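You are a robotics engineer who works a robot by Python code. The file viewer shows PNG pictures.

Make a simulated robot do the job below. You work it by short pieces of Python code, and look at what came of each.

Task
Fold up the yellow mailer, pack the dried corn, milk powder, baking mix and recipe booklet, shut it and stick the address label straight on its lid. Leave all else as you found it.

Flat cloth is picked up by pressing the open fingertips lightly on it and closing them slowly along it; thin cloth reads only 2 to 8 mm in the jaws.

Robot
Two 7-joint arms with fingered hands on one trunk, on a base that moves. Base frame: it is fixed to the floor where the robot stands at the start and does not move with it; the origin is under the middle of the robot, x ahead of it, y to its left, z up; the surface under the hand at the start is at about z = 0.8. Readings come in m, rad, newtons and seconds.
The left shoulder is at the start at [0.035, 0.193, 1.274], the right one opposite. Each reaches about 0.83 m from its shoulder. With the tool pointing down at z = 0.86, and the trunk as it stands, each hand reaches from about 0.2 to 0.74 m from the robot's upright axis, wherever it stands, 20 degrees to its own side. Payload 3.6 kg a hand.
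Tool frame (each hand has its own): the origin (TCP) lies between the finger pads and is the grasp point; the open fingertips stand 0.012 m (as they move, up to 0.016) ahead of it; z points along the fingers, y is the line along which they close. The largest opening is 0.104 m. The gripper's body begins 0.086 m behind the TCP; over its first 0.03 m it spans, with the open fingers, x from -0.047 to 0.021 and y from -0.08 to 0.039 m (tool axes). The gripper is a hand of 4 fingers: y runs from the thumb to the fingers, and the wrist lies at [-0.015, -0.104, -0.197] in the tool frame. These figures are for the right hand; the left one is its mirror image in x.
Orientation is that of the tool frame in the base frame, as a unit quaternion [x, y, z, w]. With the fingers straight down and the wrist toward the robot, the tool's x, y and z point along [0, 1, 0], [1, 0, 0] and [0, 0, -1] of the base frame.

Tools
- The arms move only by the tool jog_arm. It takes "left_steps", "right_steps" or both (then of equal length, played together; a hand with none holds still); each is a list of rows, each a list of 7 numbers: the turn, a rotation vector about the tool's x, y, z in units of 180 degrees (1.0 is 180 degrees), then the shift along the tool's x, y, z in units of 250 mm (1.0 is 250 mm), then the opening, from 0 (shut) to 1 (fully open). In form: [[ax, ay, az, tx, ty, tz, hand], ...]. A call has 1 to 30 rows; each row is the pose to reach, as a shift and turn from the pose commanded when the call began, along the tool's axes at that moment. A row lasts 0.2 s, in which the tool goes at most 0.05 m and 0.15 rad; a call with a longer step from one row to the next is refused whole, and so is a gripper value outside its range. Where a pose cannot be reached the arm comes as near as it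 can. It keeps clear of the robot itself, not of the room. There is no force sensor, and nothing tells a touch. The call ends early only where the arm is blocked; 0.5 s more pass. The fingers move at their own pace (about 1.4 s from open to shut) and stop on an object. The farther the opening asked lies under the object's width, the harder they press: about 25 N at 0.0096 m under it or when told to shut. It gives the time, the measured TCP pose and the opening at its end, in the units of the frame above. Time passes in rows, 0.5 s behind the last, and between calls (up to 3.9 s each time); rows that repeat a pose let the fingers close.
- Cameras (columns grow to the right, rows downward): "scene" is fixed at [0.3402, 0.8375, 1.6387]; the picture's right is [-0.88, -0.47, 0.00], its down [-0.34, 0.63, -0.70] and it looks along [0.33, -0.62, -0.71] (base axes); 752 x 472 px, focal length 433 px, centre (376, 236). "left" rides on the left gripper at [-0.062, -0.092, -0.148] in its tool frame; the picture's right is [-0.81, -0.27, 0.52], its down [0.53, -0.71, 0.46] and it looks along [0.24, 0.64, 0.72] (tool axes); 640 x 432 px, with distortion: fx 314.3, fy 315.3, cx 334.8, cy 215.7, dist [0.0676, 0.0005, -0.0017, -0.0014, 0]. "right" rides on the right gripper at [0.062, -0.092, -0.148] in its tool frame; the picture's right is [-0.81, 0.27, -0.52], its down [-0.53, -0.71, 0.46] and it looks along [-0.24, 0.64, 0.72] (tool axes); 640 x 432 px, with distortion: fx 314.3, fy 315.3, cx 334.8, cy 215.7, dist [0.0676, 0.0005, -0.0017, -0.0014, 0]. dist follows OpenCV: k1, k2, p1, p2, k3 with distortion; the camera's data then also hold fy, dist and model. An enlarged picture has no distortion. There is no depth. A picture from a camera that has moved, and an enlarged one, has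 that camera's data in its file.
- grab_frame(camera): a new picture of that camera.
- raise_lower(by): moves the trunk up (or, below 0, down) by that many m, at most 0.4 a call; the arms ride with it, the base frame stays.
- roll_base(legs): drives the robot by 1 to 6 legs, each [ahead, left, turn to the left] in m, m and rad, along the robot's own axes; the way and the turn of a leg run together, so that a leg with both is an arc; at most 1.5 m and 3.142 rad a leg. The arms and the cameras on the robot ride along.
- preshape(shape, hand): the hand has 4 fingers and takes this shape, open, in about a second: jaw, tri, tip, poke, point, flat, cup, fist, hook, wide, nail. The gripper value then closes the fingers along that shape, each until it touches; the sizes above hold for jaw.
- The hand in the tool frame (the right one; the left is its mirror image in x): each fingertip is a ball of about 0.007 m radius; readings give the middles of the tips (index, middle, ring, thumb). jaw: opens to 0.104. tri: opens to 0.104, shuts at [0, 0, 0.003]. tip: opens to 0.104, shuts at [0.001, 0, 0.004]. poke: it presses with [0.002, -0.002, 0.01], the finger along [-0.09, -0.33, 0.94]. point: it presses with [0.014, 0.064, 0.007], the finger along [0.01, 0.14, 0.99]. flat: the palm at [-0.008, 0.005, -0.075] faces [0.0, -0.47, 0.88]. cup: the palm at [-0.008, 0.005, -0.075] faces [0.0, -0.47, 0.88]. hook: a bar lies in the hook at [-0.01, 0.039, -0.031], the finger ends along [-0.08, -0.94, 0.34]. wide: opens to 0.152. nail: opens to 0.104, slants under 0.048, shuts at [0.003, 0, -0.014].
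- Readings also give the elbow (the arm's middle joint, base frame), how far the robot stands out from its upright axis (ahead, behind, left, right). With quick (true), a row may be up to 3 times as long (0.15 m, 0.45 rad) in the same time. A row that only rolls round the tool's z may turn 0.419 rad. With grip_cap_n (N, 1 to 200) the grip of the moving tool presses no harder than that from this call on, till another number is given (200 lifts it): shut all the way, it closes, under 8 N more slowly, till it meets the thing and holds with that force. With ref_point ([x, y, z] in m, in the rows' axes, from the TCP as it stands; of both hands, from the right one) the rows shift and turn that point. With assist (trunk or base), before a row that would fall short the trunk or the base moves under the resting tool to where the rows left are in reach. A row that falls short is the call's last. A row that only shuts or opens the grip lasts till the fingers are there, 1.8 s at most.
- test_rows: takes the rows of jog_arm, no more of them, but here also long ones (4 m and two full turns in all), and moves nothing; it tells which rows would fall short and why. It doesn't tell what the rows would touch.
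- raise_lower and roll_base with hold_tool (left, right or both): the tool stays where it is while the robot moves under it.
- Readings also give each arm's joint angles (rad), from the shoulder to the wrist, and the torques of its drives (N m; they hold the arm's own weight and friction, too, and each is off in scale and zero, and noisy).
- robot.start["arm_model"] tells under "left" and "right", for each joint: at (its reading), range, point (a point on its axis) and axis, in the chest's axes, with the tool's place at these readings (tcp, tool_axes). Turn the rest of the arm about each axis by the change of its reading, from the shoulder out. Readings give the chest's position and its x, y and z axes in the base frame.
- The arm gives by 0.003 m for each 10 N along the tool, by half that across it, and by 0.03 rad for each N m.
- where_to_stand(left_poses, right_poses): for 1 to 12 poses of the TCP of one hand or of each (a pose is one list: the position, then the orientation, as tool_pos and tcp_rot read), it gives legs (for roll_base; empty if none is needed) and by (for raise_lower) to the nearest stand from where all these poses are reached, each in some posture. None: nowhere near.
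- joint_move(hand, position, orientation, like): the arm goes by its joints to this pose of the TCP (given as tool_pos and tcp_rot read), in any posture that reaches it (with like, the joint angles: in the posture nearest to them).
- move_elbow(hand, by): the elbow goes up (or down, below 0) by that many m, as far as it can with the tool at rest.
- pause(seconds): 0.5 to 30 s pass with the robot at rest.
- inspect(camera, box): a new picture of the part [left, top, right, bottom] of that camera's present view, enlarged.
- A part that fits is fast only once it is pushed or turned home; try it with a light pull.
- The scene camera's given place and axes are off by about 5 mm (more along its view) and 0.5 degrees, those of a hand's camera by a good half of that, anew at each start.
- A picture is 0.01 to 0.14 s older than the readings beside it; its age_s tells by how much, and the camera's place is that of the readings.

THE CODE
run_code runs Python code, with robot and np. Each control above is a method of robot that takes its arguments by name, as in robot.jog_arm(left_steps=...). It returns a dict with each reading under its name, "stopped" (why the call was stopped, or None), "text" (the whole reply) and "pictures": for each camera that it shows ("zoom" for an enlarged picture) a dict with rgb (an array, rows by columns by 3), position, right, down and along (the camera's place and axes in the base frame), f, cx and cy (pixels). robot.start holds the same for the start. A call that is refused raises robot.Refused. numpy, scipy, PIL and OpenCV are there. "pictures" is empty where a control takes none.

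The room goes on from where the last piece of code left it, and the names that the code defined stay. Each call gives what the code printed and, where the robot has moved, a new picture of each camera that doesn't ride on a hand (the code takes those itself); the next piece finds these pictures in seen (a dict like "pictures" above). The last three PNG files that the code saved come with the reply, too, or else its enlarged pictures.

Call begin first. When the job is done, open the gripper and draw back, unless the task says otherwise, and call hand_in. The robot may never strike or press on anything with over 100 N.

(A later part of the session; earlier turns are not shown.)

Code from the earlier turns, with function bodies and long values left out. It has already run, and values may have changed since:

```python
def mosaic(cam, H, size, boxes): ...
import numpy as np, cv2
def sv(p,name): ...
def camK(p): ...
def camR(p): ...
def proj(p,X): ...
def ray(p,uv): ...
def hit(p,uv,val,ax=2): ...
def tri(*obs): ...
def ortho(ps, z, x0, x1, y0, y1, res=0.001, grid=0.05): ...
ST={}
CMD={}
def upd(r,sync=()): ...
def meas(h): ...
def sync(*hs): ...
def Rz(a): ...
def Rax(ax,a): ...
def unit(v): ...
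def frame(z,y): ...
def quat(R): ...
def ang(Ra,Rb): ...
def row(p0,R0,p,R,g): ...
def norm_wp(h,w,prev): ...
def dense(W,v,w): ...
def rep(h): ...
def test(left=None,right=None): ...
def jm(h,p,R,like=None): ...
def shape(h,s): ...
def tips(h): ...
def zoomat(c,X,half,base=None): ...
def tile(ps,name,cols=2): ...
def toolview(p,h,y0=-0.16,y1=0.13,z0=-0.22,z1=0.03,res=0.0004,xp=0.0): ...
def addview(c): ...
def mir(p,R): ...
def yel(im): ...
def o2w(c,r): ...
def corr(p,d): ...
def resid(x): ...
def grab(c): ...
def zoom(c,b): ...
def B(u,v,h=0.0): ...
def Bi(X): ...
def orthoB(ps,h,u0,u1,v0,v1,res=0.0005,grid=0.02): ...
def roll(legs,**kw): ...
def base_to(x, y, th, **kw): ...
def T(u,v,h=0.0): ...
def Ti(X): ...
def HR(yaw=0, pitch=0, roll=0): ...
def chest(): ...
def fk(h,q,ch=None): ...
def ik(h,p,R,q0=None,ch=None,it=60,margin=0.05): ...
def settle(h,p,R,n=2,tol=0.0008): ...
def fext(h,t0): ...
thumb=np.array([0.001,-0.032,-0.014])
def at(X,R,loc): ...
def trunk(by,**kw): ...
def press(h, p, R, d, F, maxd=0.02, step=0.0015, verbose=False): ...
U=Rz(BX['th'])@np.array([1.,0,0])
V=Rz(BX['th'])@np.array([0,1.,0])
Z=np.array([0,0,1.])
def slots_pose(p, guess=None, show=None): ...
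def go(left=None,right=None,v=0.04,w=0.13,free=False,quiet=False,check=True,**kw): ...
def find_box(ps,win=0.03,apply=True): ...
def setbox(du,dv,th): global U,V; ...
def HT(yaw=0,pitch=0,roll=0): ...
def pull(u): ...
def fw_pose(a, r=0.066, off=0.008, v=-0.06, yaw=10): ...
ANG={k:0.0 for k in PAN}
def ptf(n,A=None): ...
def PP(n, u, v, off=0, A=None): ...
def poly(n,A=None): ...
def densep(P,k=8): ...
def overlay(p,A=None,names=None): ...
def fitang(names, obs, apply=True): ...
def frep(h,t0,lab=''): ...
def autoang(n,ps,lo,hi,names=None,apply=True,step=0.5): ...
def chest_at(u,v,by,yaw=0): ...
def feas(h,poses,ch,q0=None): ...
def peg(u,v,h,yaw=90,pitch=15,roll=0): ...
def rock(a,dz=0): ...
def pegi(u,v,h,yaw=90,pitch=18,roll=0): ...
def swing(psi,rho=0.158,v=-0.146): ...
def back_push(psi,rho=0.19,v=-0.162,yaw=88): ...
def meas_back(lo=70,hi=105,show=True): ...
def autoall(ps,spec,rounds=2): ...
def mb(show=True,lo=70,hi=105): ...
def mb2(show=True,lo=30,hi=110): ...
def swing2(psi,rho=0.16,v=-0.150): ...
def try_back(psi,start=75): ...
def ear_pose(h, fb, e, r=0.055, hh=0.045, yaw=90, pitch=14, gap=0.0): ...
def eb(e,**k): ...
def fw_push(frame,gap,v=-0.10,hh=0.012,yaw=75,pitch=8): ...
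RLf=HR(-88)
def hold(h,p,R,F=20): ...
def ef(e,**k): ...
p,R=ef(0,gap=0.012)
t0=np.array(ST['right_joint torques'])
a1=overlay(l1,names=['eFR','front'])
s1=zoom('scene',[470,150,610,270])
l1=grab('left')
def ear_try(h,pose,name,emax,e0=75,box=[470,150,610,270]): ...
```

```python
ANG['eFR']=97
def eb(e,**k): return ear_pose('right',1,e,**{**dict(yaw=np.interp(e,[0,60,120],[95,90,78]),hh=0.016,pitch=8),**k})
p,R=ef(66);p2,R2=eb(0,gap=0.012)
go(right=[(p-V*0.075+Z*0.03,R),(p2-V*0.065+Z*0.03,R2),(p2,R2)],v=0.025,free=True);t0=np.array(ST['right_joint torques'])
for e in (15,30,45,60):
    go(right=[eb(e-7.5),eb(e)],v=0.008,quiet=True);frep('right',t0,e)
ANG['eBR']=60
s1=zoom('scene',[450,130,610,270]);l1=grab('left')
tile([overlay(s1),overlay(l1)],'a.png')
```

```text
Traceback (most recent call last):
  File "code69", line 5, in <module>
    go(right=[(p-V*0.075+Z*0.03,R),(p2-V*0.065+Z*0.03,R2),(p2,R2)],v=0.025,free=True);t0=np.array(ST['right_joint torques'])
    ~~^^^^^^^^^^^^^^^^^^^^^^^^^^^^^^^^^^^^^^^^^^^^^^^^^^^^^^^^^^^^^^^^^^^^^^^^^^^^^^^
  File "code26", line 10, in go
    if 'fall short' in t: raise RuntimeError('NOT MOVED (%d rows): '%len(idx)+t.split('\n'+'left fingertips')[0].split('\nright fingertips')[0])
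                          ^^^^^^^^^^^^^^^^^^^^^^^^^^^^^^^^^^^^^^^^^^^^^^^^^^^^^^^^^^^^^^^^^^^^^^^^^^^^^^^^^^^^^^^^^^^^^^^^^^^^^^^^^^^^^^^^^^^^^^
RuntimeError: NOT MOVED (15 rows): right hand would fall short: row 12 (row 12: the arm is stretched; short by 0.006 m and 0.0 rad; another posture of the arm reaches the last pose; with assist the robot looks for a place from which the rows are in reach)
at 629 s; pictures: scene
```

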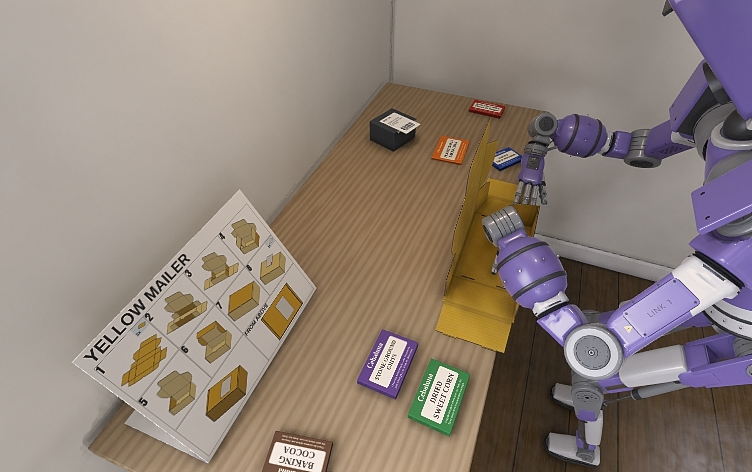

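```python
def eb(e,**k): return ear_pose('right',1,e,**{**dict(yaw=np.interp(e,[0,60,120],[86,88,78]),hh=0.016,pitch=8),**k})
p,R=ef(66);p2,R2=eb(0,gap=0.008)
go(right=[(p-V*0.075+Z*0.03,R),(p2-V*0.05+Z*0.03,R2),(p2,R2)],v=0.025,free=True);t0=np.array(ST['right_joint torques'])
for e in (15,30,45,60):
    go(right=[eb(e-7.5),eb(e)],v=0.008,quiet=True);frep('right',t0,e)
ANG['eBR']=60
s1=zoom('scene',[450,130,610,270]);l1=grab('left')
tile([overlay(s1),overlay(l1)],'a.png')
```

```text
right p [ 0.5686 -0.2453  0.7839] err mm [1.3 1.2 1.9] deg 0.3 w 0.0003 q [ 1.2   0.52 -0.3   0.95  1.37 -1.6  -1.56] tq [14.7  5.8  3.3  4.7  0.9  0.2  0. ]
15 F [ 0.6  0.7 -0.4] err [-0.6 -1.1 -1.2] tips [[76.0, -182.0, 14.0], [44.0, -220.0, 35.0]]
30 F [ 1.4  0.2 -0.3] err [-0.6 -1.1 -1.7] tips [[62.0, -178.0, 14.0], [30.0, -217.0, 35.0]]
45 F [ 2.1  0.5 -0.2] err [-1.6 -1.4 -2.8] tips [[49.0, -170.0, 19.0], [17.0, -211.0, 34.0]]
60 F [ 1.9  0.5 -0.7] err [-1.7 -2.3 -2.2] tips [[34.0, -162.0, 18.0], [2.0, -204.0, 34.0]]
at 642 s; pictures: scene, a.png
```

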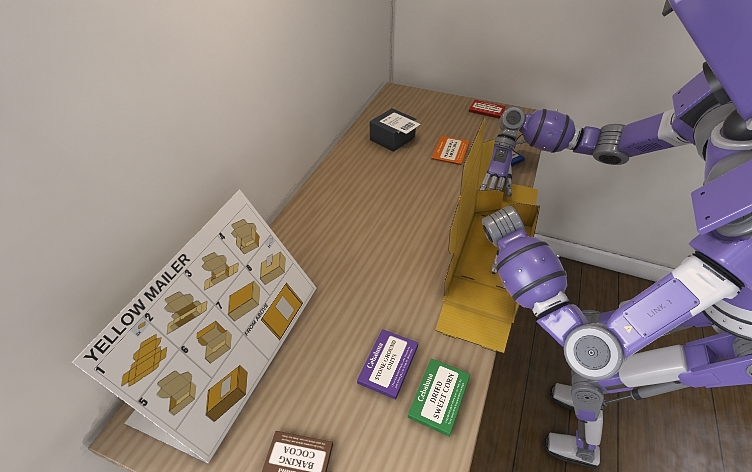

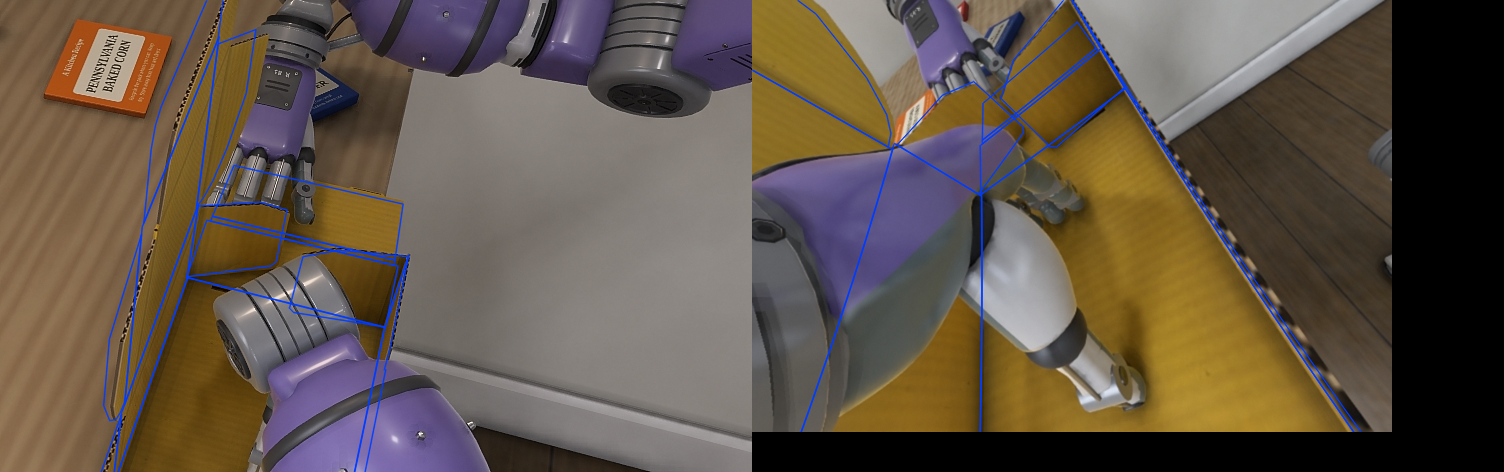

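```python
ANG['back']=90
def eb(e,**k): return ear_pose('right',1,e,**{**dict(yaw=np.interp(e,[0,60,120],[86,88,90]),r=np.interp(e,[60,120],[0.055,0.046]),hh=0.017,pitch=8),**k})
ear_try('right',eb,'eBR',122,e0=65,box=[450,130,610,270])
```

```text
eBR angle 138.0 contrast 1.17
eBR angle 87.0 contrast 1.84
at 654 s; pictures: scene, a.png
```

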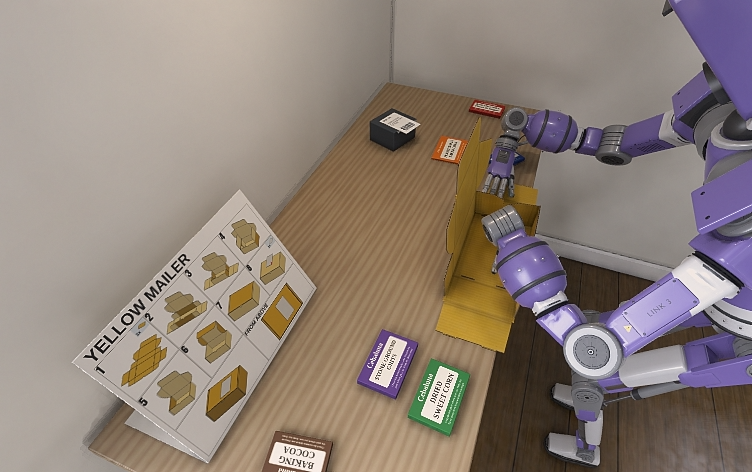

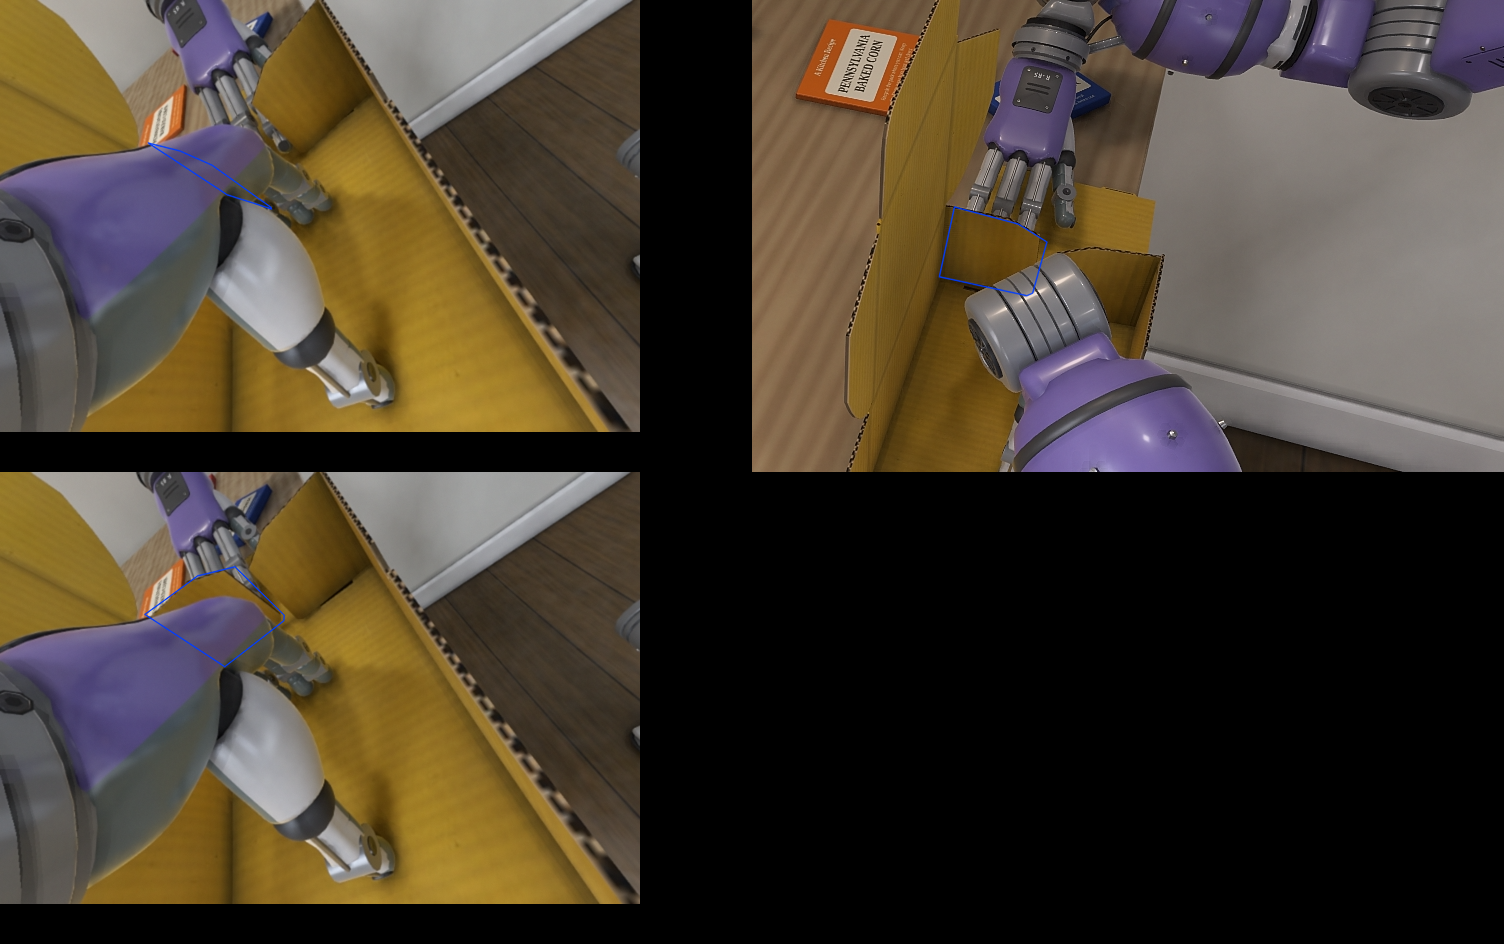

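```python
ANG['back']=85.5;ANG['front']=88
ear_try('right',eb,'eBR',127,e0=75,box=[450,130,610,270])
p,R=eb(66);go(right=[(p-V*0.06+Z*0.03,R),(p-V*0.10+Z*0.12,R)],free=True,quiet=True)
shape('right','jaw')
go(right=[(B(0.06,-0.20,0.16),HR(70,-10))],free=True) if False else None
go(right=[(B(0.02,-0.235,0.13),HR(30,-5))],free=True)
r1=grab('right');s1=zoom('scene',[440,150,600,280]);l1=grab('left')
find_box([r1,s1,l1]);autoall([r1,s1],[('front',4,['eFR','front']),('back',5,['eBR','dustL','tuck']),('eFR',8,None),('eBR',8,None)],1)
tile([overlay(r1),overlay(s1),r1],'a.png')
```

```text
eBR angle 129.0 contrast 1.17
eBR angle 99.5 contrast 1.65
right jaw 0.0978 [[0.0055, 0.0594, 0.0025], [-0.0108, 0.0616, 0.0046], [-0.0284, 0.0659, -0.0015], [0.007, -0.0533, 0.0045]]
right p [ 0.4798 -0.2205  0.9323] err mm [0.3 0.6 2.3] deg 0.4 w 0.0972 q [ 0.97  0.84 -0.3   2.15  1.02 -1.59  0.19] tq [9.4 8.  5.8 2.  0.1 0.8 0. ]
slots not found 0
front angle 88.5 contrast 1.10
back angle 83.0 contrast 1.67
eFR angle 89.0 contrast 2.01
eBR angle 96.0 contrast 1.36
at 676 s; pictures: scene, a.png
```

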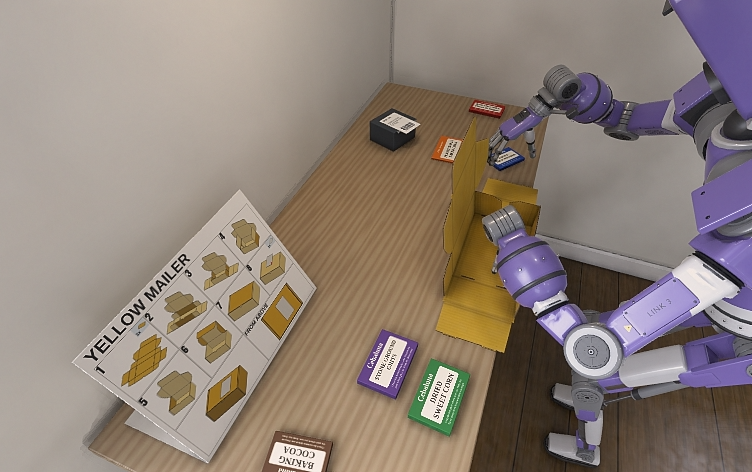

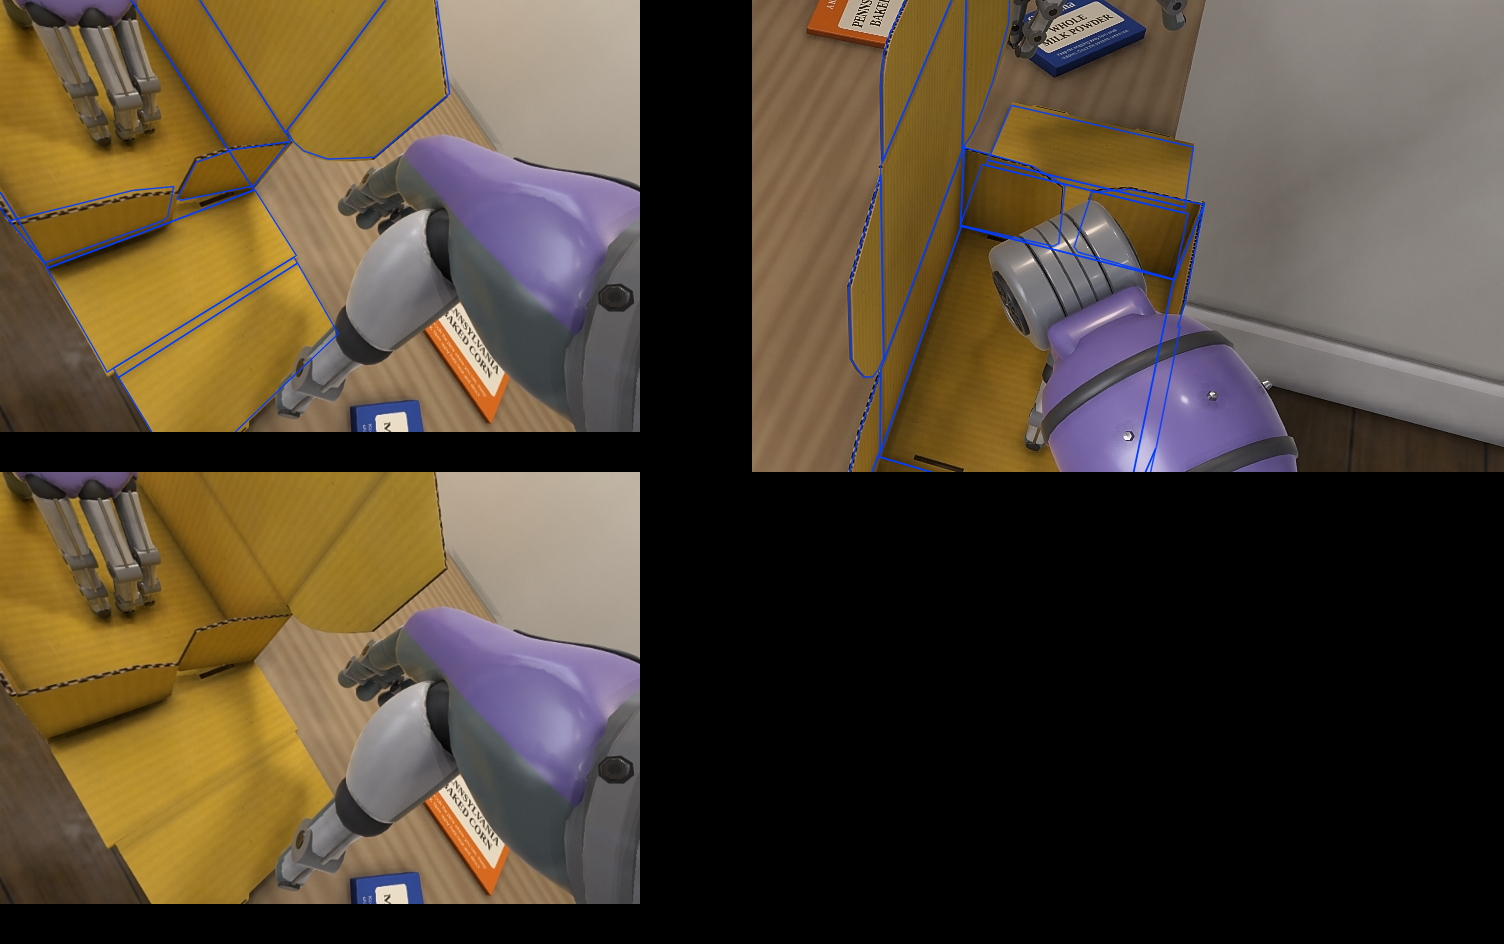

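```python
p,R=ef(75,gap=0.01)
go(right=[(B(-0.03,-0.30,0.10),HR(70,0))],free=True,quiet=True);shape('right','flat')
go(right=[(p-V*0.03+Z*0.04,R),(p,R)],v=0.025,free=True,quiet=True)
def ef2(e): return ear_pose('right',-1,e,r=np.interp(e,[80,120],[0.05,0.036]),yaw=np.interp(e,[80,120],[90,95]),hh=0.018,pitch=8)
go(right=[ef2(e) for e in (80,90,100,110,118,118)],v=0.008,quiet=True)
l1=grab('left');autoang('eFR',[l1],105,135);a1=overlay(l1,names=['eFR'])
go(right=[ef2(e) for e in (110,100,90,80,70)],v=0.008,quiet=True)
p,R=ef2(70);go(right=[(p-V*0.04,R),(p-V*0.08+Z*0.10,R)],free=True,quiet=True,v=0.02)
shape('right','nail');go(right=[(B(0.0,-0.235,0.13),HR(30,-5),0.45)]*2,free=True,quiet=True)
r1=zoom('right',[0,80,320,320]);s1=zoom('scene',[455,170,565,250])
autoall([r1,s1],[('front',4,['eFR','front']),('eFR',10,None),('eBR',8,None)],1)
tile([overlay(r1,names=['eFR','eBR','floor']),overlay(s1,names=['eFR','eBR','floor']),r1,a1],'a.png')
```

```text
right flat 0.0001 [[0.011, 0.0899, -0.0165], [-0.0087, 0.1014, -0.0153], [-0.0329, 0.0947, -0.0216], [0.0486, 0.0507, -0.0441]]
eFR angle 120.0 contrast 1.34
right nail 0.0962 [[-0.0003, 0.0551, 0.0034], [-0.0092, -0.0034, -0.0461], [-0.0249, -0.007, -0.0522], [0.0086, -0.0521, 0.0046]]
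front angle 89.5 contrast 1.37
eFR angle 120.5 contrast 1.11
eBR angle 96.0 contrast 1.72
at 699 s; pictures: scene, a.png
```

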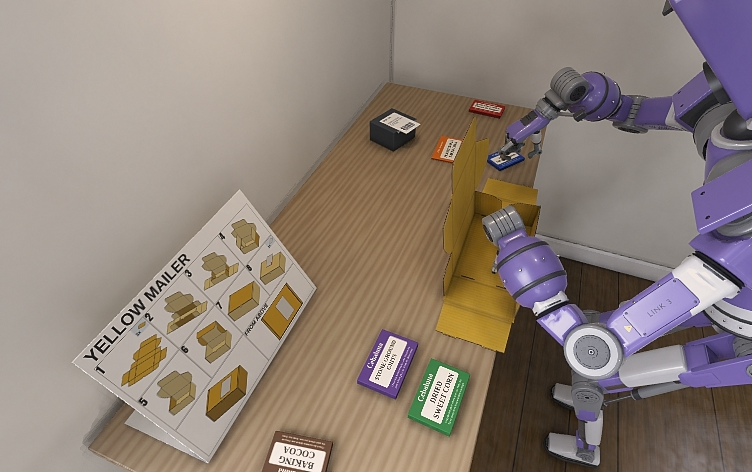

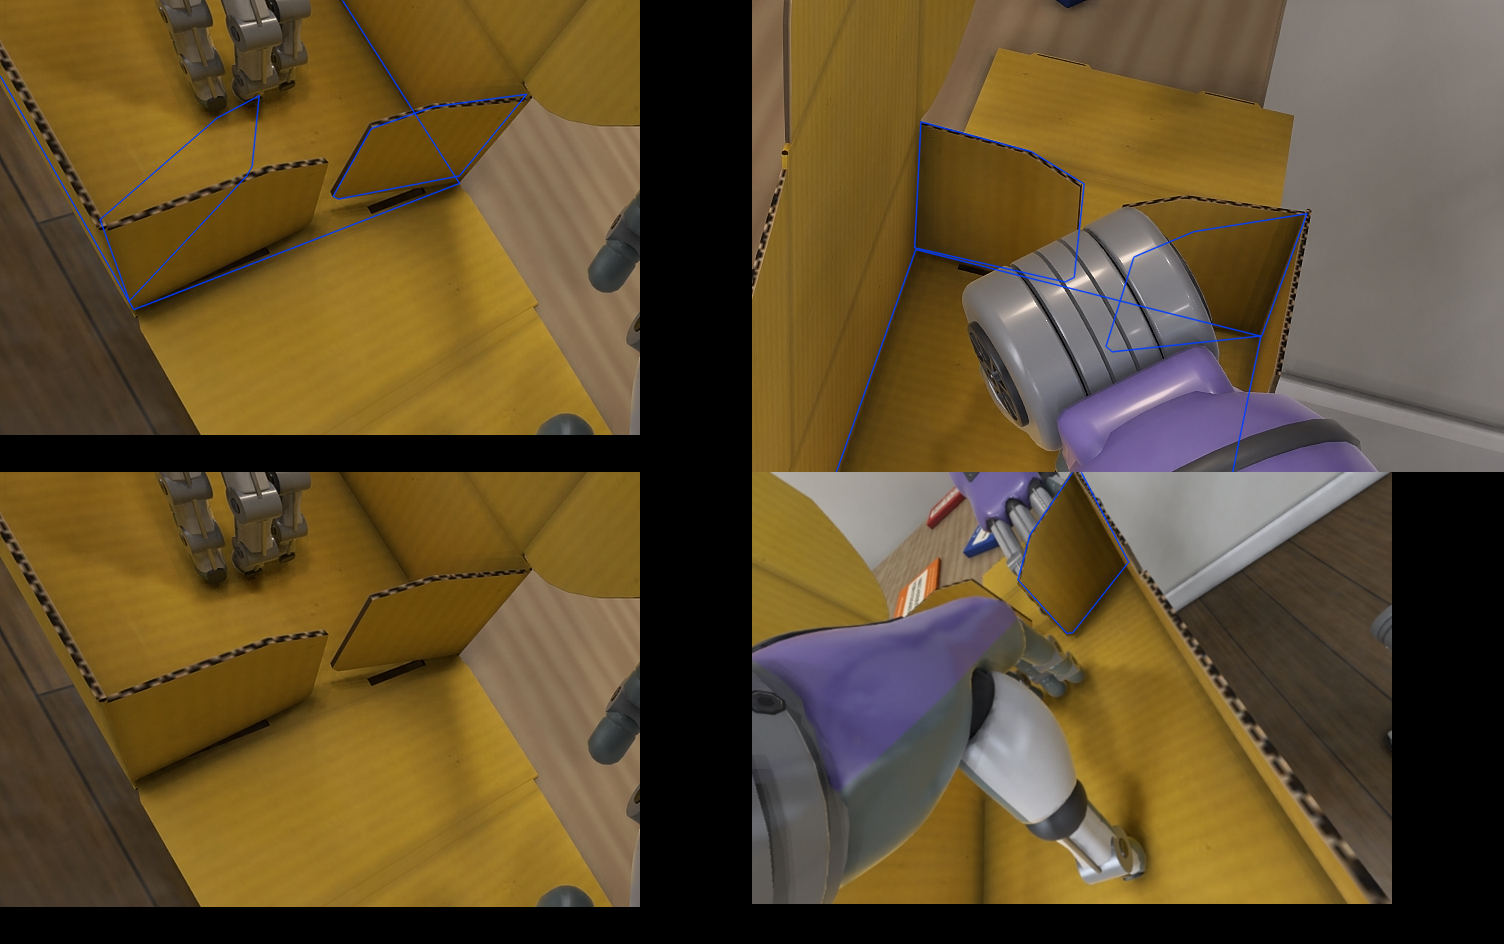

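```python
ANG.update(eFR=93,eBR=96,back=83,front=89)
p,R=CMD['left'];go(left=[(p+Z*0.03,R)],free=True,quiet=True,v=0.01)
go(left=[(B(-0.01,0.053,0.03),RLf)],free=True,quiet=True);hold('left',B(-0.01,0.053,0.02),RLf)
l1=grab('left');s1=zoom('scene',[420,130,620,360]);find_box([l1,s1])
def side_hook(s,b,r=0.066,u=-0.073,off=0.0085,pitch=30,yaw=15):
    # thumb under the outer side panel (s=+1 left, -1 right) that is raised by b degrees
    A=np.radians(b);X=B(u,s*(0.126+r*np.cos(A)+off*np.sin(A)),0.001+r*np.sin(A)-off*np.cos(A))
    R=Rax(U,s*b*0.6)@HR(-s*yaw,pitch);return at(X,R,thumb),R
path=[side_hook(-1,0,u=-0.105,off=-0.04),side_hook(-1,0,u=-0.105,off=0.013),side_hook(-1,0,off=0.013)]
test(right=path+[side_hook(-1,15),side_hook(-1,30,u=-0.07),side_hook(-1,50,u=-0.07)])
tile([overlay(l1),overlay(s1)],'a.png')
```

```text
left press s 0.0180 f [-0.9  4.7 24.1] lag 10.6 tips [[-13.2, -6.6, 11.2], [3.3, -5.6, 11.3], [21.2, -5.9, 15.0], [-12.3, 112.9, 9.8]]
box: n 3 shift mm [-0.3 -2. ] turn 0.13 res 0.6 -> table frame [-160.6   15.3    0. ] -0.04
right hand would fall short: row 1 (row 1: joint 4 at its end (1 is at the shoulder); short by 0.049 m and 0.279 rad; another posture of the arm reaches the last pose; with assist the robot looks for a place from which the rows are in reach)
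right fingertips at the last pose, as now bent (base frame): [[0.43, -0.14, 0.866], [0.39, -0.158, 0.887], [0.39, -0.17, 0.9], [0.382, -0.173, 0.847]]
at 708 s; pictures: scene, a.png
```

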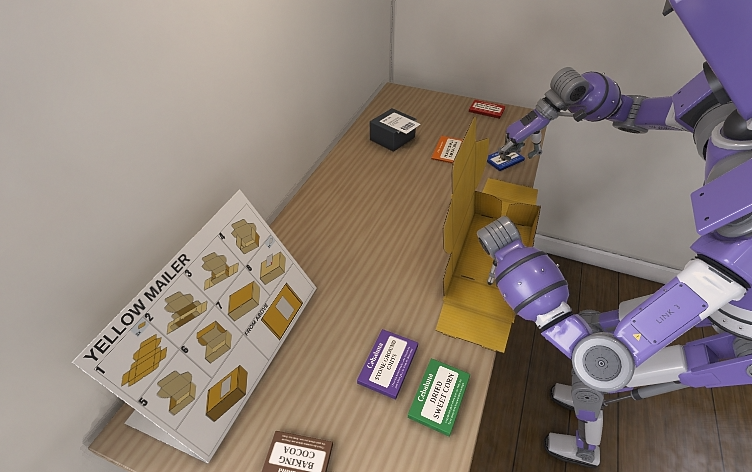

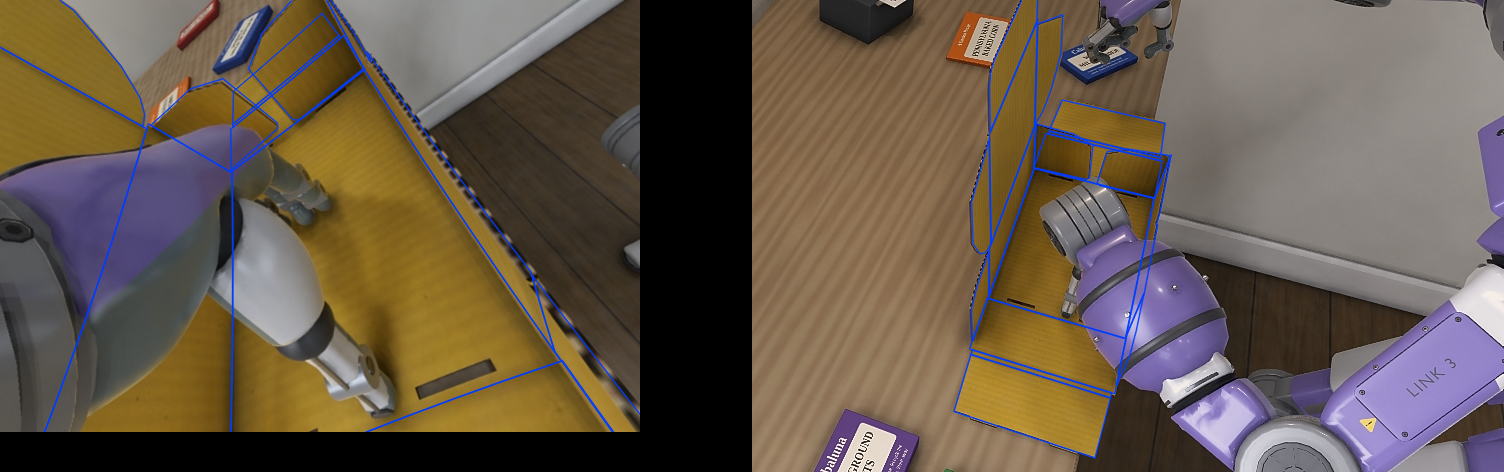

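```python
def base_shift(du,dv=0,hold=None):
    kw={'hold_tool':hold} if hold else {}
    r=upd(robot.roll_base(legs=[[du,dv,0]],**kw),[h for h in('left','right') if hold not in(h,'both')]);print(r['stopped'],Ti(np.r_[ST['robot x, y, heading'][:2],0.8]))
base_shift(-0.06,hold='left');rep('left')
go(right=[side_hook(-1,0,u=-0.06,off=-0.05),side_hook(-1,0,u=-0.103,off=-0.025),side_hook(-1,0,u=-0.103,off=0.012)],v=0.02,free=True)
settle('right',*side_hook(-1,0,u=-0.103,off=0.012))
go(right=[side_hook(-1,0,u=-0.074,off=0.012)],v=0.006);print(Bi(tips('right')))
sv(overlay(grab('right')),'a.png')
```

```text
None [-0.6625  0.001   0.    ]
left p [0.4156 0.0622 0.8117] err mm [-0.8  0.7  9.7] deg 1.8 w 0.0944 q [ 1.13  0.51 -0.67  1.58  1.3  -1.39 -0.92] tq [ 2.8  1.  -2.4  0.7 -0.9  0.1 -0.1]
right p [ 0.3869 -0.1846  0.794 ] err mm [ 1.6 -1.7  1.1] deg 0.5 w 0.0465 q [ 0.1   0.56 -0.2   2.22  0.06 -0.54  0.39] tq [ 2.8  6.   2.9  6.2 -0.1  0.9  0.1]
right p [ 0.4146 -0.179   0.7914] err mm [ 0.5  0.4 -1.5] deg 0.3 w 0.0465 q [ 0.21  0.55 -0.24  2.13  0.09 -0.54  0.38] tq [ 4.3  5.9  3.2  6.3 -0.   1.   0.1]
[[-0.0218 -0.178   0.0179]
 [-0.0635 -0.2001  0.0297]
 [-0.0661 -0.2168  0.0346]
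 [-0.0724 -0.1918 -0.0111]]
at 719 s; pictures: scene, a.png
```

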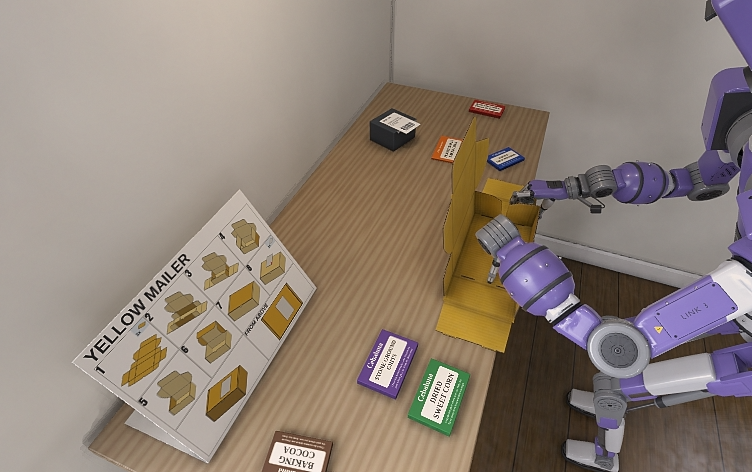

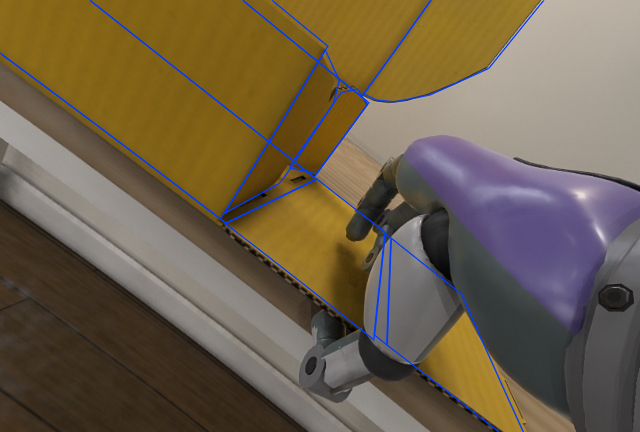

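```python
go(right=[side_hook(-1,b,u=u) for b,u in((5,-0.074),(12,-0.074),(18,-0.072),(25,-0.070),(35,-0.070),(45,-0.070),(55,-0.070))],v=0.008)
s1=zoom('scene',[440,130,600,280]);autoang('sideR',[s1],40,70,['sideR','inR']);a1=overlay(s1);a2=overlay(grab('left'))
go(right=[side_hook(-1,b,u=-0.070) for b in(48,40,32)]+[side_hook(-1,30,u=-0.085)],v=0.008,quiet=True)
p,R=CMD['right'];go(right=[(p-U*0.02+Z*0.005,R),(p-U*0.03+Z*0.08,R)],v=0.01,free=True)
s1=zoom('scene',[440,130,600,280]);l1=grab('left');autoang('sideR',[s1,l1],5,60,['sideR','inR'])
tile([a1,a2,overlay(s1),overlay(l1)],'a.png')
```

```text
right p [ 0.4159 -0.158   0.8488] err mm [ 0.4 -0.9 -0.3] deg 0.3 w 0.0461 q [ 0.44  0.41 -0.5   2.31 -0.33 -1.17  0.08] tq [ 6.7  2.1  1.8  7.  -0.6  1.2  0.1]
sideR angle 58.0 contrast 1.19
Traceback (most recent call last):
  File "code76", line 5, in <module>
    p,R=CMD['right'];go(right=[(p-U*0.02+Z*0.005,R),(p-U*0.03+Z*0.08,R)],v=0.01,free=True)
                     ~~^^^^^^^^^^^^^^^^^^^^^^^^^^^^^^^^^^^^^^^^^^^^^^^^^^^^^^^^^^^^^^^^^^^
  File "code26", line 10, in go
    if 'fall short' in t: raise RuntimeError('NOT MOVED (%d rows): '%len(idx)+t.split('\n'+'left fingertips')[0].split('\nright fingertips')[0])
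                          ^^^^^^^^^^^^^^^^^^^^^^^^^^^^^^^^^^^^^^^^^^^^^^^^^^^^^^^^^^^^^^^^^^^^^^^^^^^^^^^^^^^^^^^^^^^^^^^^^^^^^^^^^^^^^^^^^^^^^^
RuntimeError: NOT MOVED (11 rows): right hand would fall short: row 9, 10, 11 (row 9: joint 4 at its end (1 is at the shoulder); short by 0.01 m and 0.0 rad; the last pose is in reach with the trunk moved by 0.05 m; with assist the robot looks for a place from which the rows are in reach)
at 728 s; pictures: scene, 728_zoom.png
```

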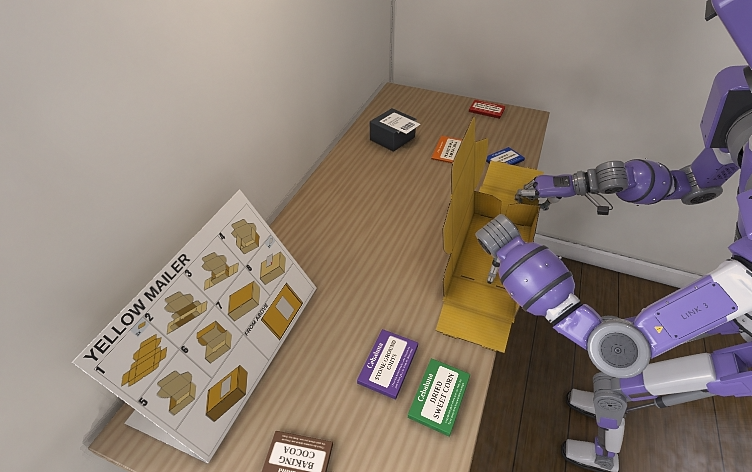

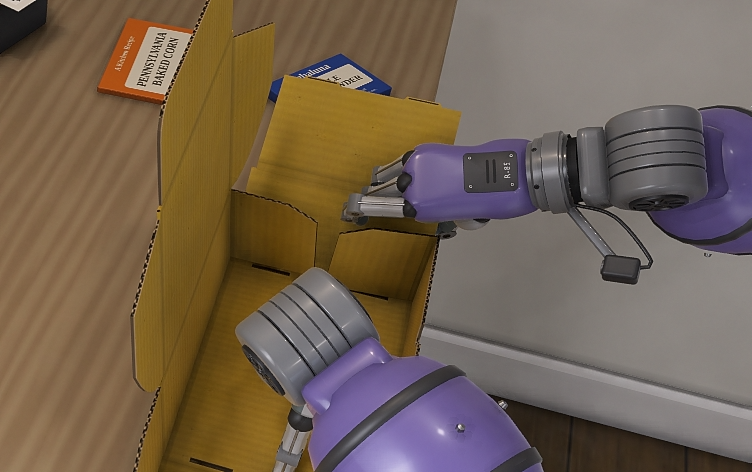

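```python
p,R=CMD['right']
go(right=[(p-U*0.016,R),(p-U*0.016+Z*0.035,R),(p+U*0.02+Z*0.10-V*0.02,HR(25,10)),(B(-0.02,-0.33,0.2),HR(70,10))],v=0.015,free=True)
s1=zoom('scene',[440,130,600,280]);l1=grab('left');r1=grab('right');autoang('sideR',[s1,l1,r1],5,60,['sideR','inR'])
tile([overlay(s1),overlay(l1),overlay(r1)],'a.png')
```

```text
right p [ 0.4539 -0.3216  0.9991] err mm [ 2.5  0.5 -0.9] deg 0.5 w 0.0466 q [ 1.1   0.93 -0.09  1.59  1.71 -1.68 -0.89] tq [10.6 10.   5.4  3.1  0.5  0.5  0.1]
sideR angle 31.0 contrast 2.18
at 738 s; pictures: scene, a.png
```

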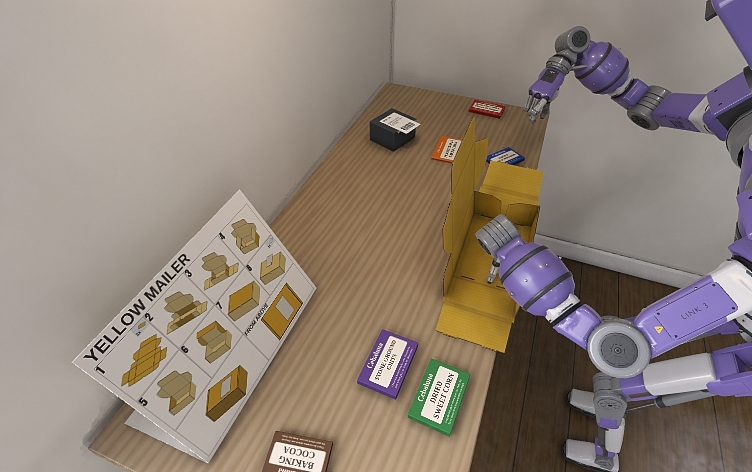

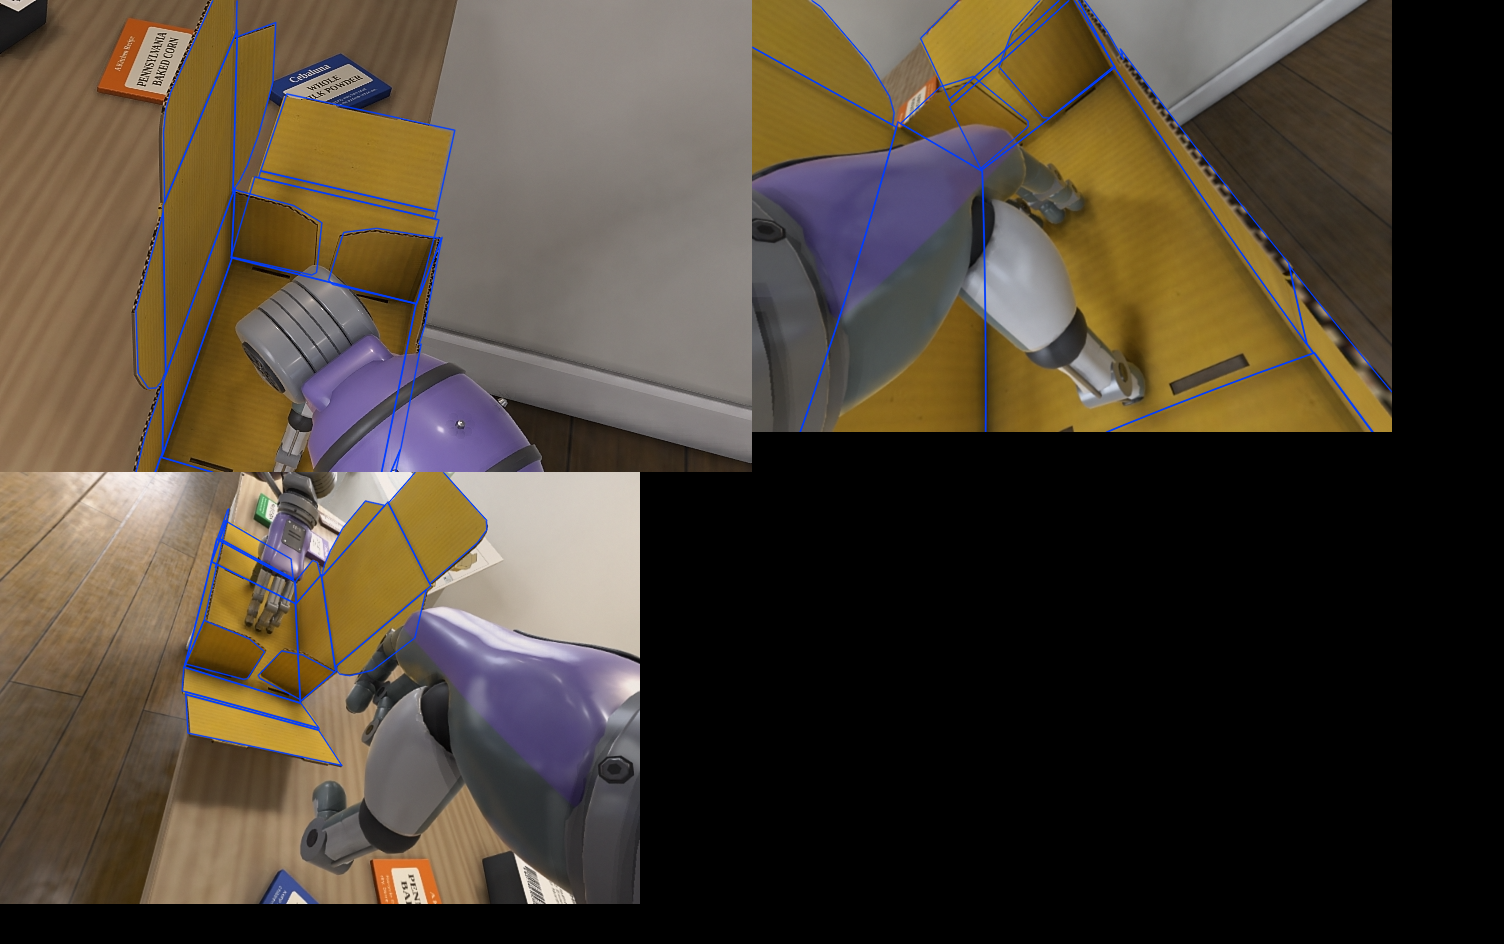

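```python
def inner_pt(s,b,c,r,off=-8.5,u=-5):
    n='L' if s>0 else 'R';return PP('in'+n,u,s*(214+r),off,{'side'+n:b,'sp'+n:c/2,'in'+n:c/2})
def inner_hook(s,b,c,r=66,off=-8.5,pitch=30):
    R=HR(-90*s,pitch);return at(inner_pt(s,b,c,r,off),R,thumb),R
p,R=inner_hook(-1,31,0,off=-14)
pre=[(p-V*0.04+Z*0.06,R),(p-V*0.035,R),(p,R)]
arc=[inner_hook(-1,b,c) for b,c in((35,4),(45,10),(55,14),(65,16),(75,16),(85,16))]
test(right=pre+arc+[inner_hook(-1,90,c) for c in(30,60,90)])
go(right=pre,v=0.015,free=True);a1=overlay(grab('right'))
go(right=arc[:4],v=0.01);ANG.update(sideR=65,spR=8,inR=8)
tile([a1,overlay(zoom('scene',[440,110,600,280])),overlay(grab('left')),overlay(grab('right'))],'a.png')
```

```text
every row is in reach
right fingertips at the last pose, as now bent (base frame): [[0.427, 0.006, 0.925], [0.443, -0.038, 0.937], [0.459, -0.043, 0.942], [0.435, -0.046, 0.895]]
right p [ 0.4547 -0.2197  0.8712] err mm [-0.9  1.7 -1.1] deg 0.3 w 0.0466 q [ 1.03  0.6  -0.17  1.23  1.78 -1.7  -1.43] tq [12.   8.1  3.6  4.1  1.   0.1  0.1]
right p [ 0.4456 -0.1388  0.9492] err mm [-0.  -1.1  0.3] deg 0.3 w 0.0462 q [ 1.09  0.53 -0.2   1.52  1.76 -1.61 -1.1 ] tq [12.5  5.3  4.1  4.6  1.1  0.6 -0. ]
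at 751 s; pictures: scene, a.png
```

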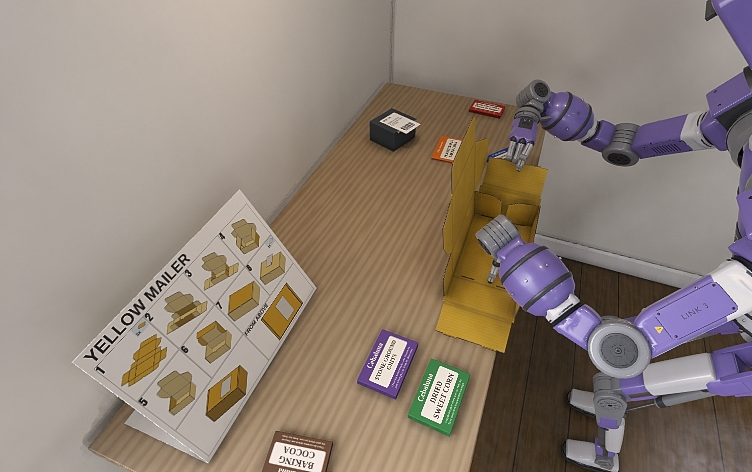

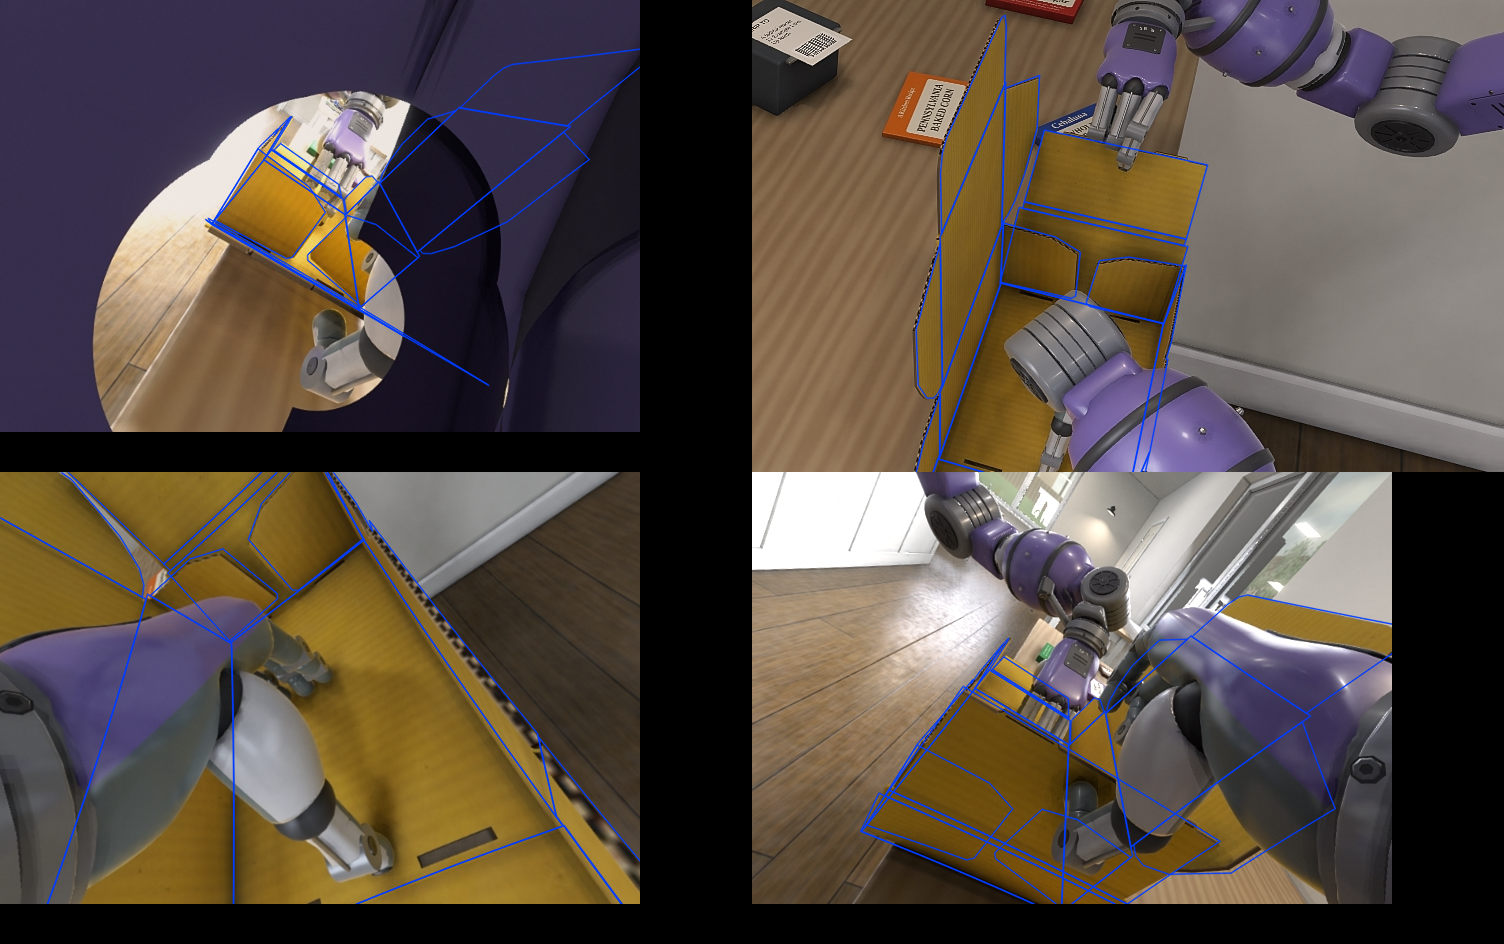

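```python
t0=np.array(ST['right_joint torques'])
for b,c in((75,16),(85,16),(90,25),(90,45),(90,62),(90,80)):
    go(right=[inner_hook(-1,b,c,r=62)],v=0.008,quiet=True);frep('right',t0,(b,c))
ANG.update(sideR=90,spR=40,inR=40)
s1=zoom('scene',[440,130,600,270]);l1=grab('left');r1=grab('right')
tile([overlay(s1),s1,overlay(l1),overlay(r1)],'a.png')
```

```text
(75, 16) F [-0.  -0.5  0.7] err [ 0.1 -2.6 -0.3] tips [[-5.0, -104.0, 178.0], [-4.0, -158.0, 149.0]]
(85, 16) F [-0.4 -1.5  1.6] err [ 0.2 -1.4  0.8] tips [[-5.0, -77.0, 182.0], [-4.0, -130.0, 152.0]]
(90, 25) F [-0.3 -2.6  1.3] err [-0.9 -1.7  1.5] tips [[-6.0, -54.0, 181.0], [-5.0, -108.0, 150.0]]
(90, 45) F [-1.8 -4.7  3.7] err [ 0.6 -2.1  0.9] tips [[-4.0, -34.0, 170.0], [-4.0, -87.0, 140.0]]
(90, 62) F [-0.5 -3.9  2.2] err [-0.6 -2.9  0.6] tips [[-5.0, -21.0, 156.0], [-5.0, -74.0, 128.0]]
(90, 80) F [ 0.  -3.7  3.5] err [ 0.9 -4.   0.4] tips [[-4.0, -12.0, 137.0], [-4.0, -66.0, 107.0]]
at 766 s; pictures: scene, a.png
```

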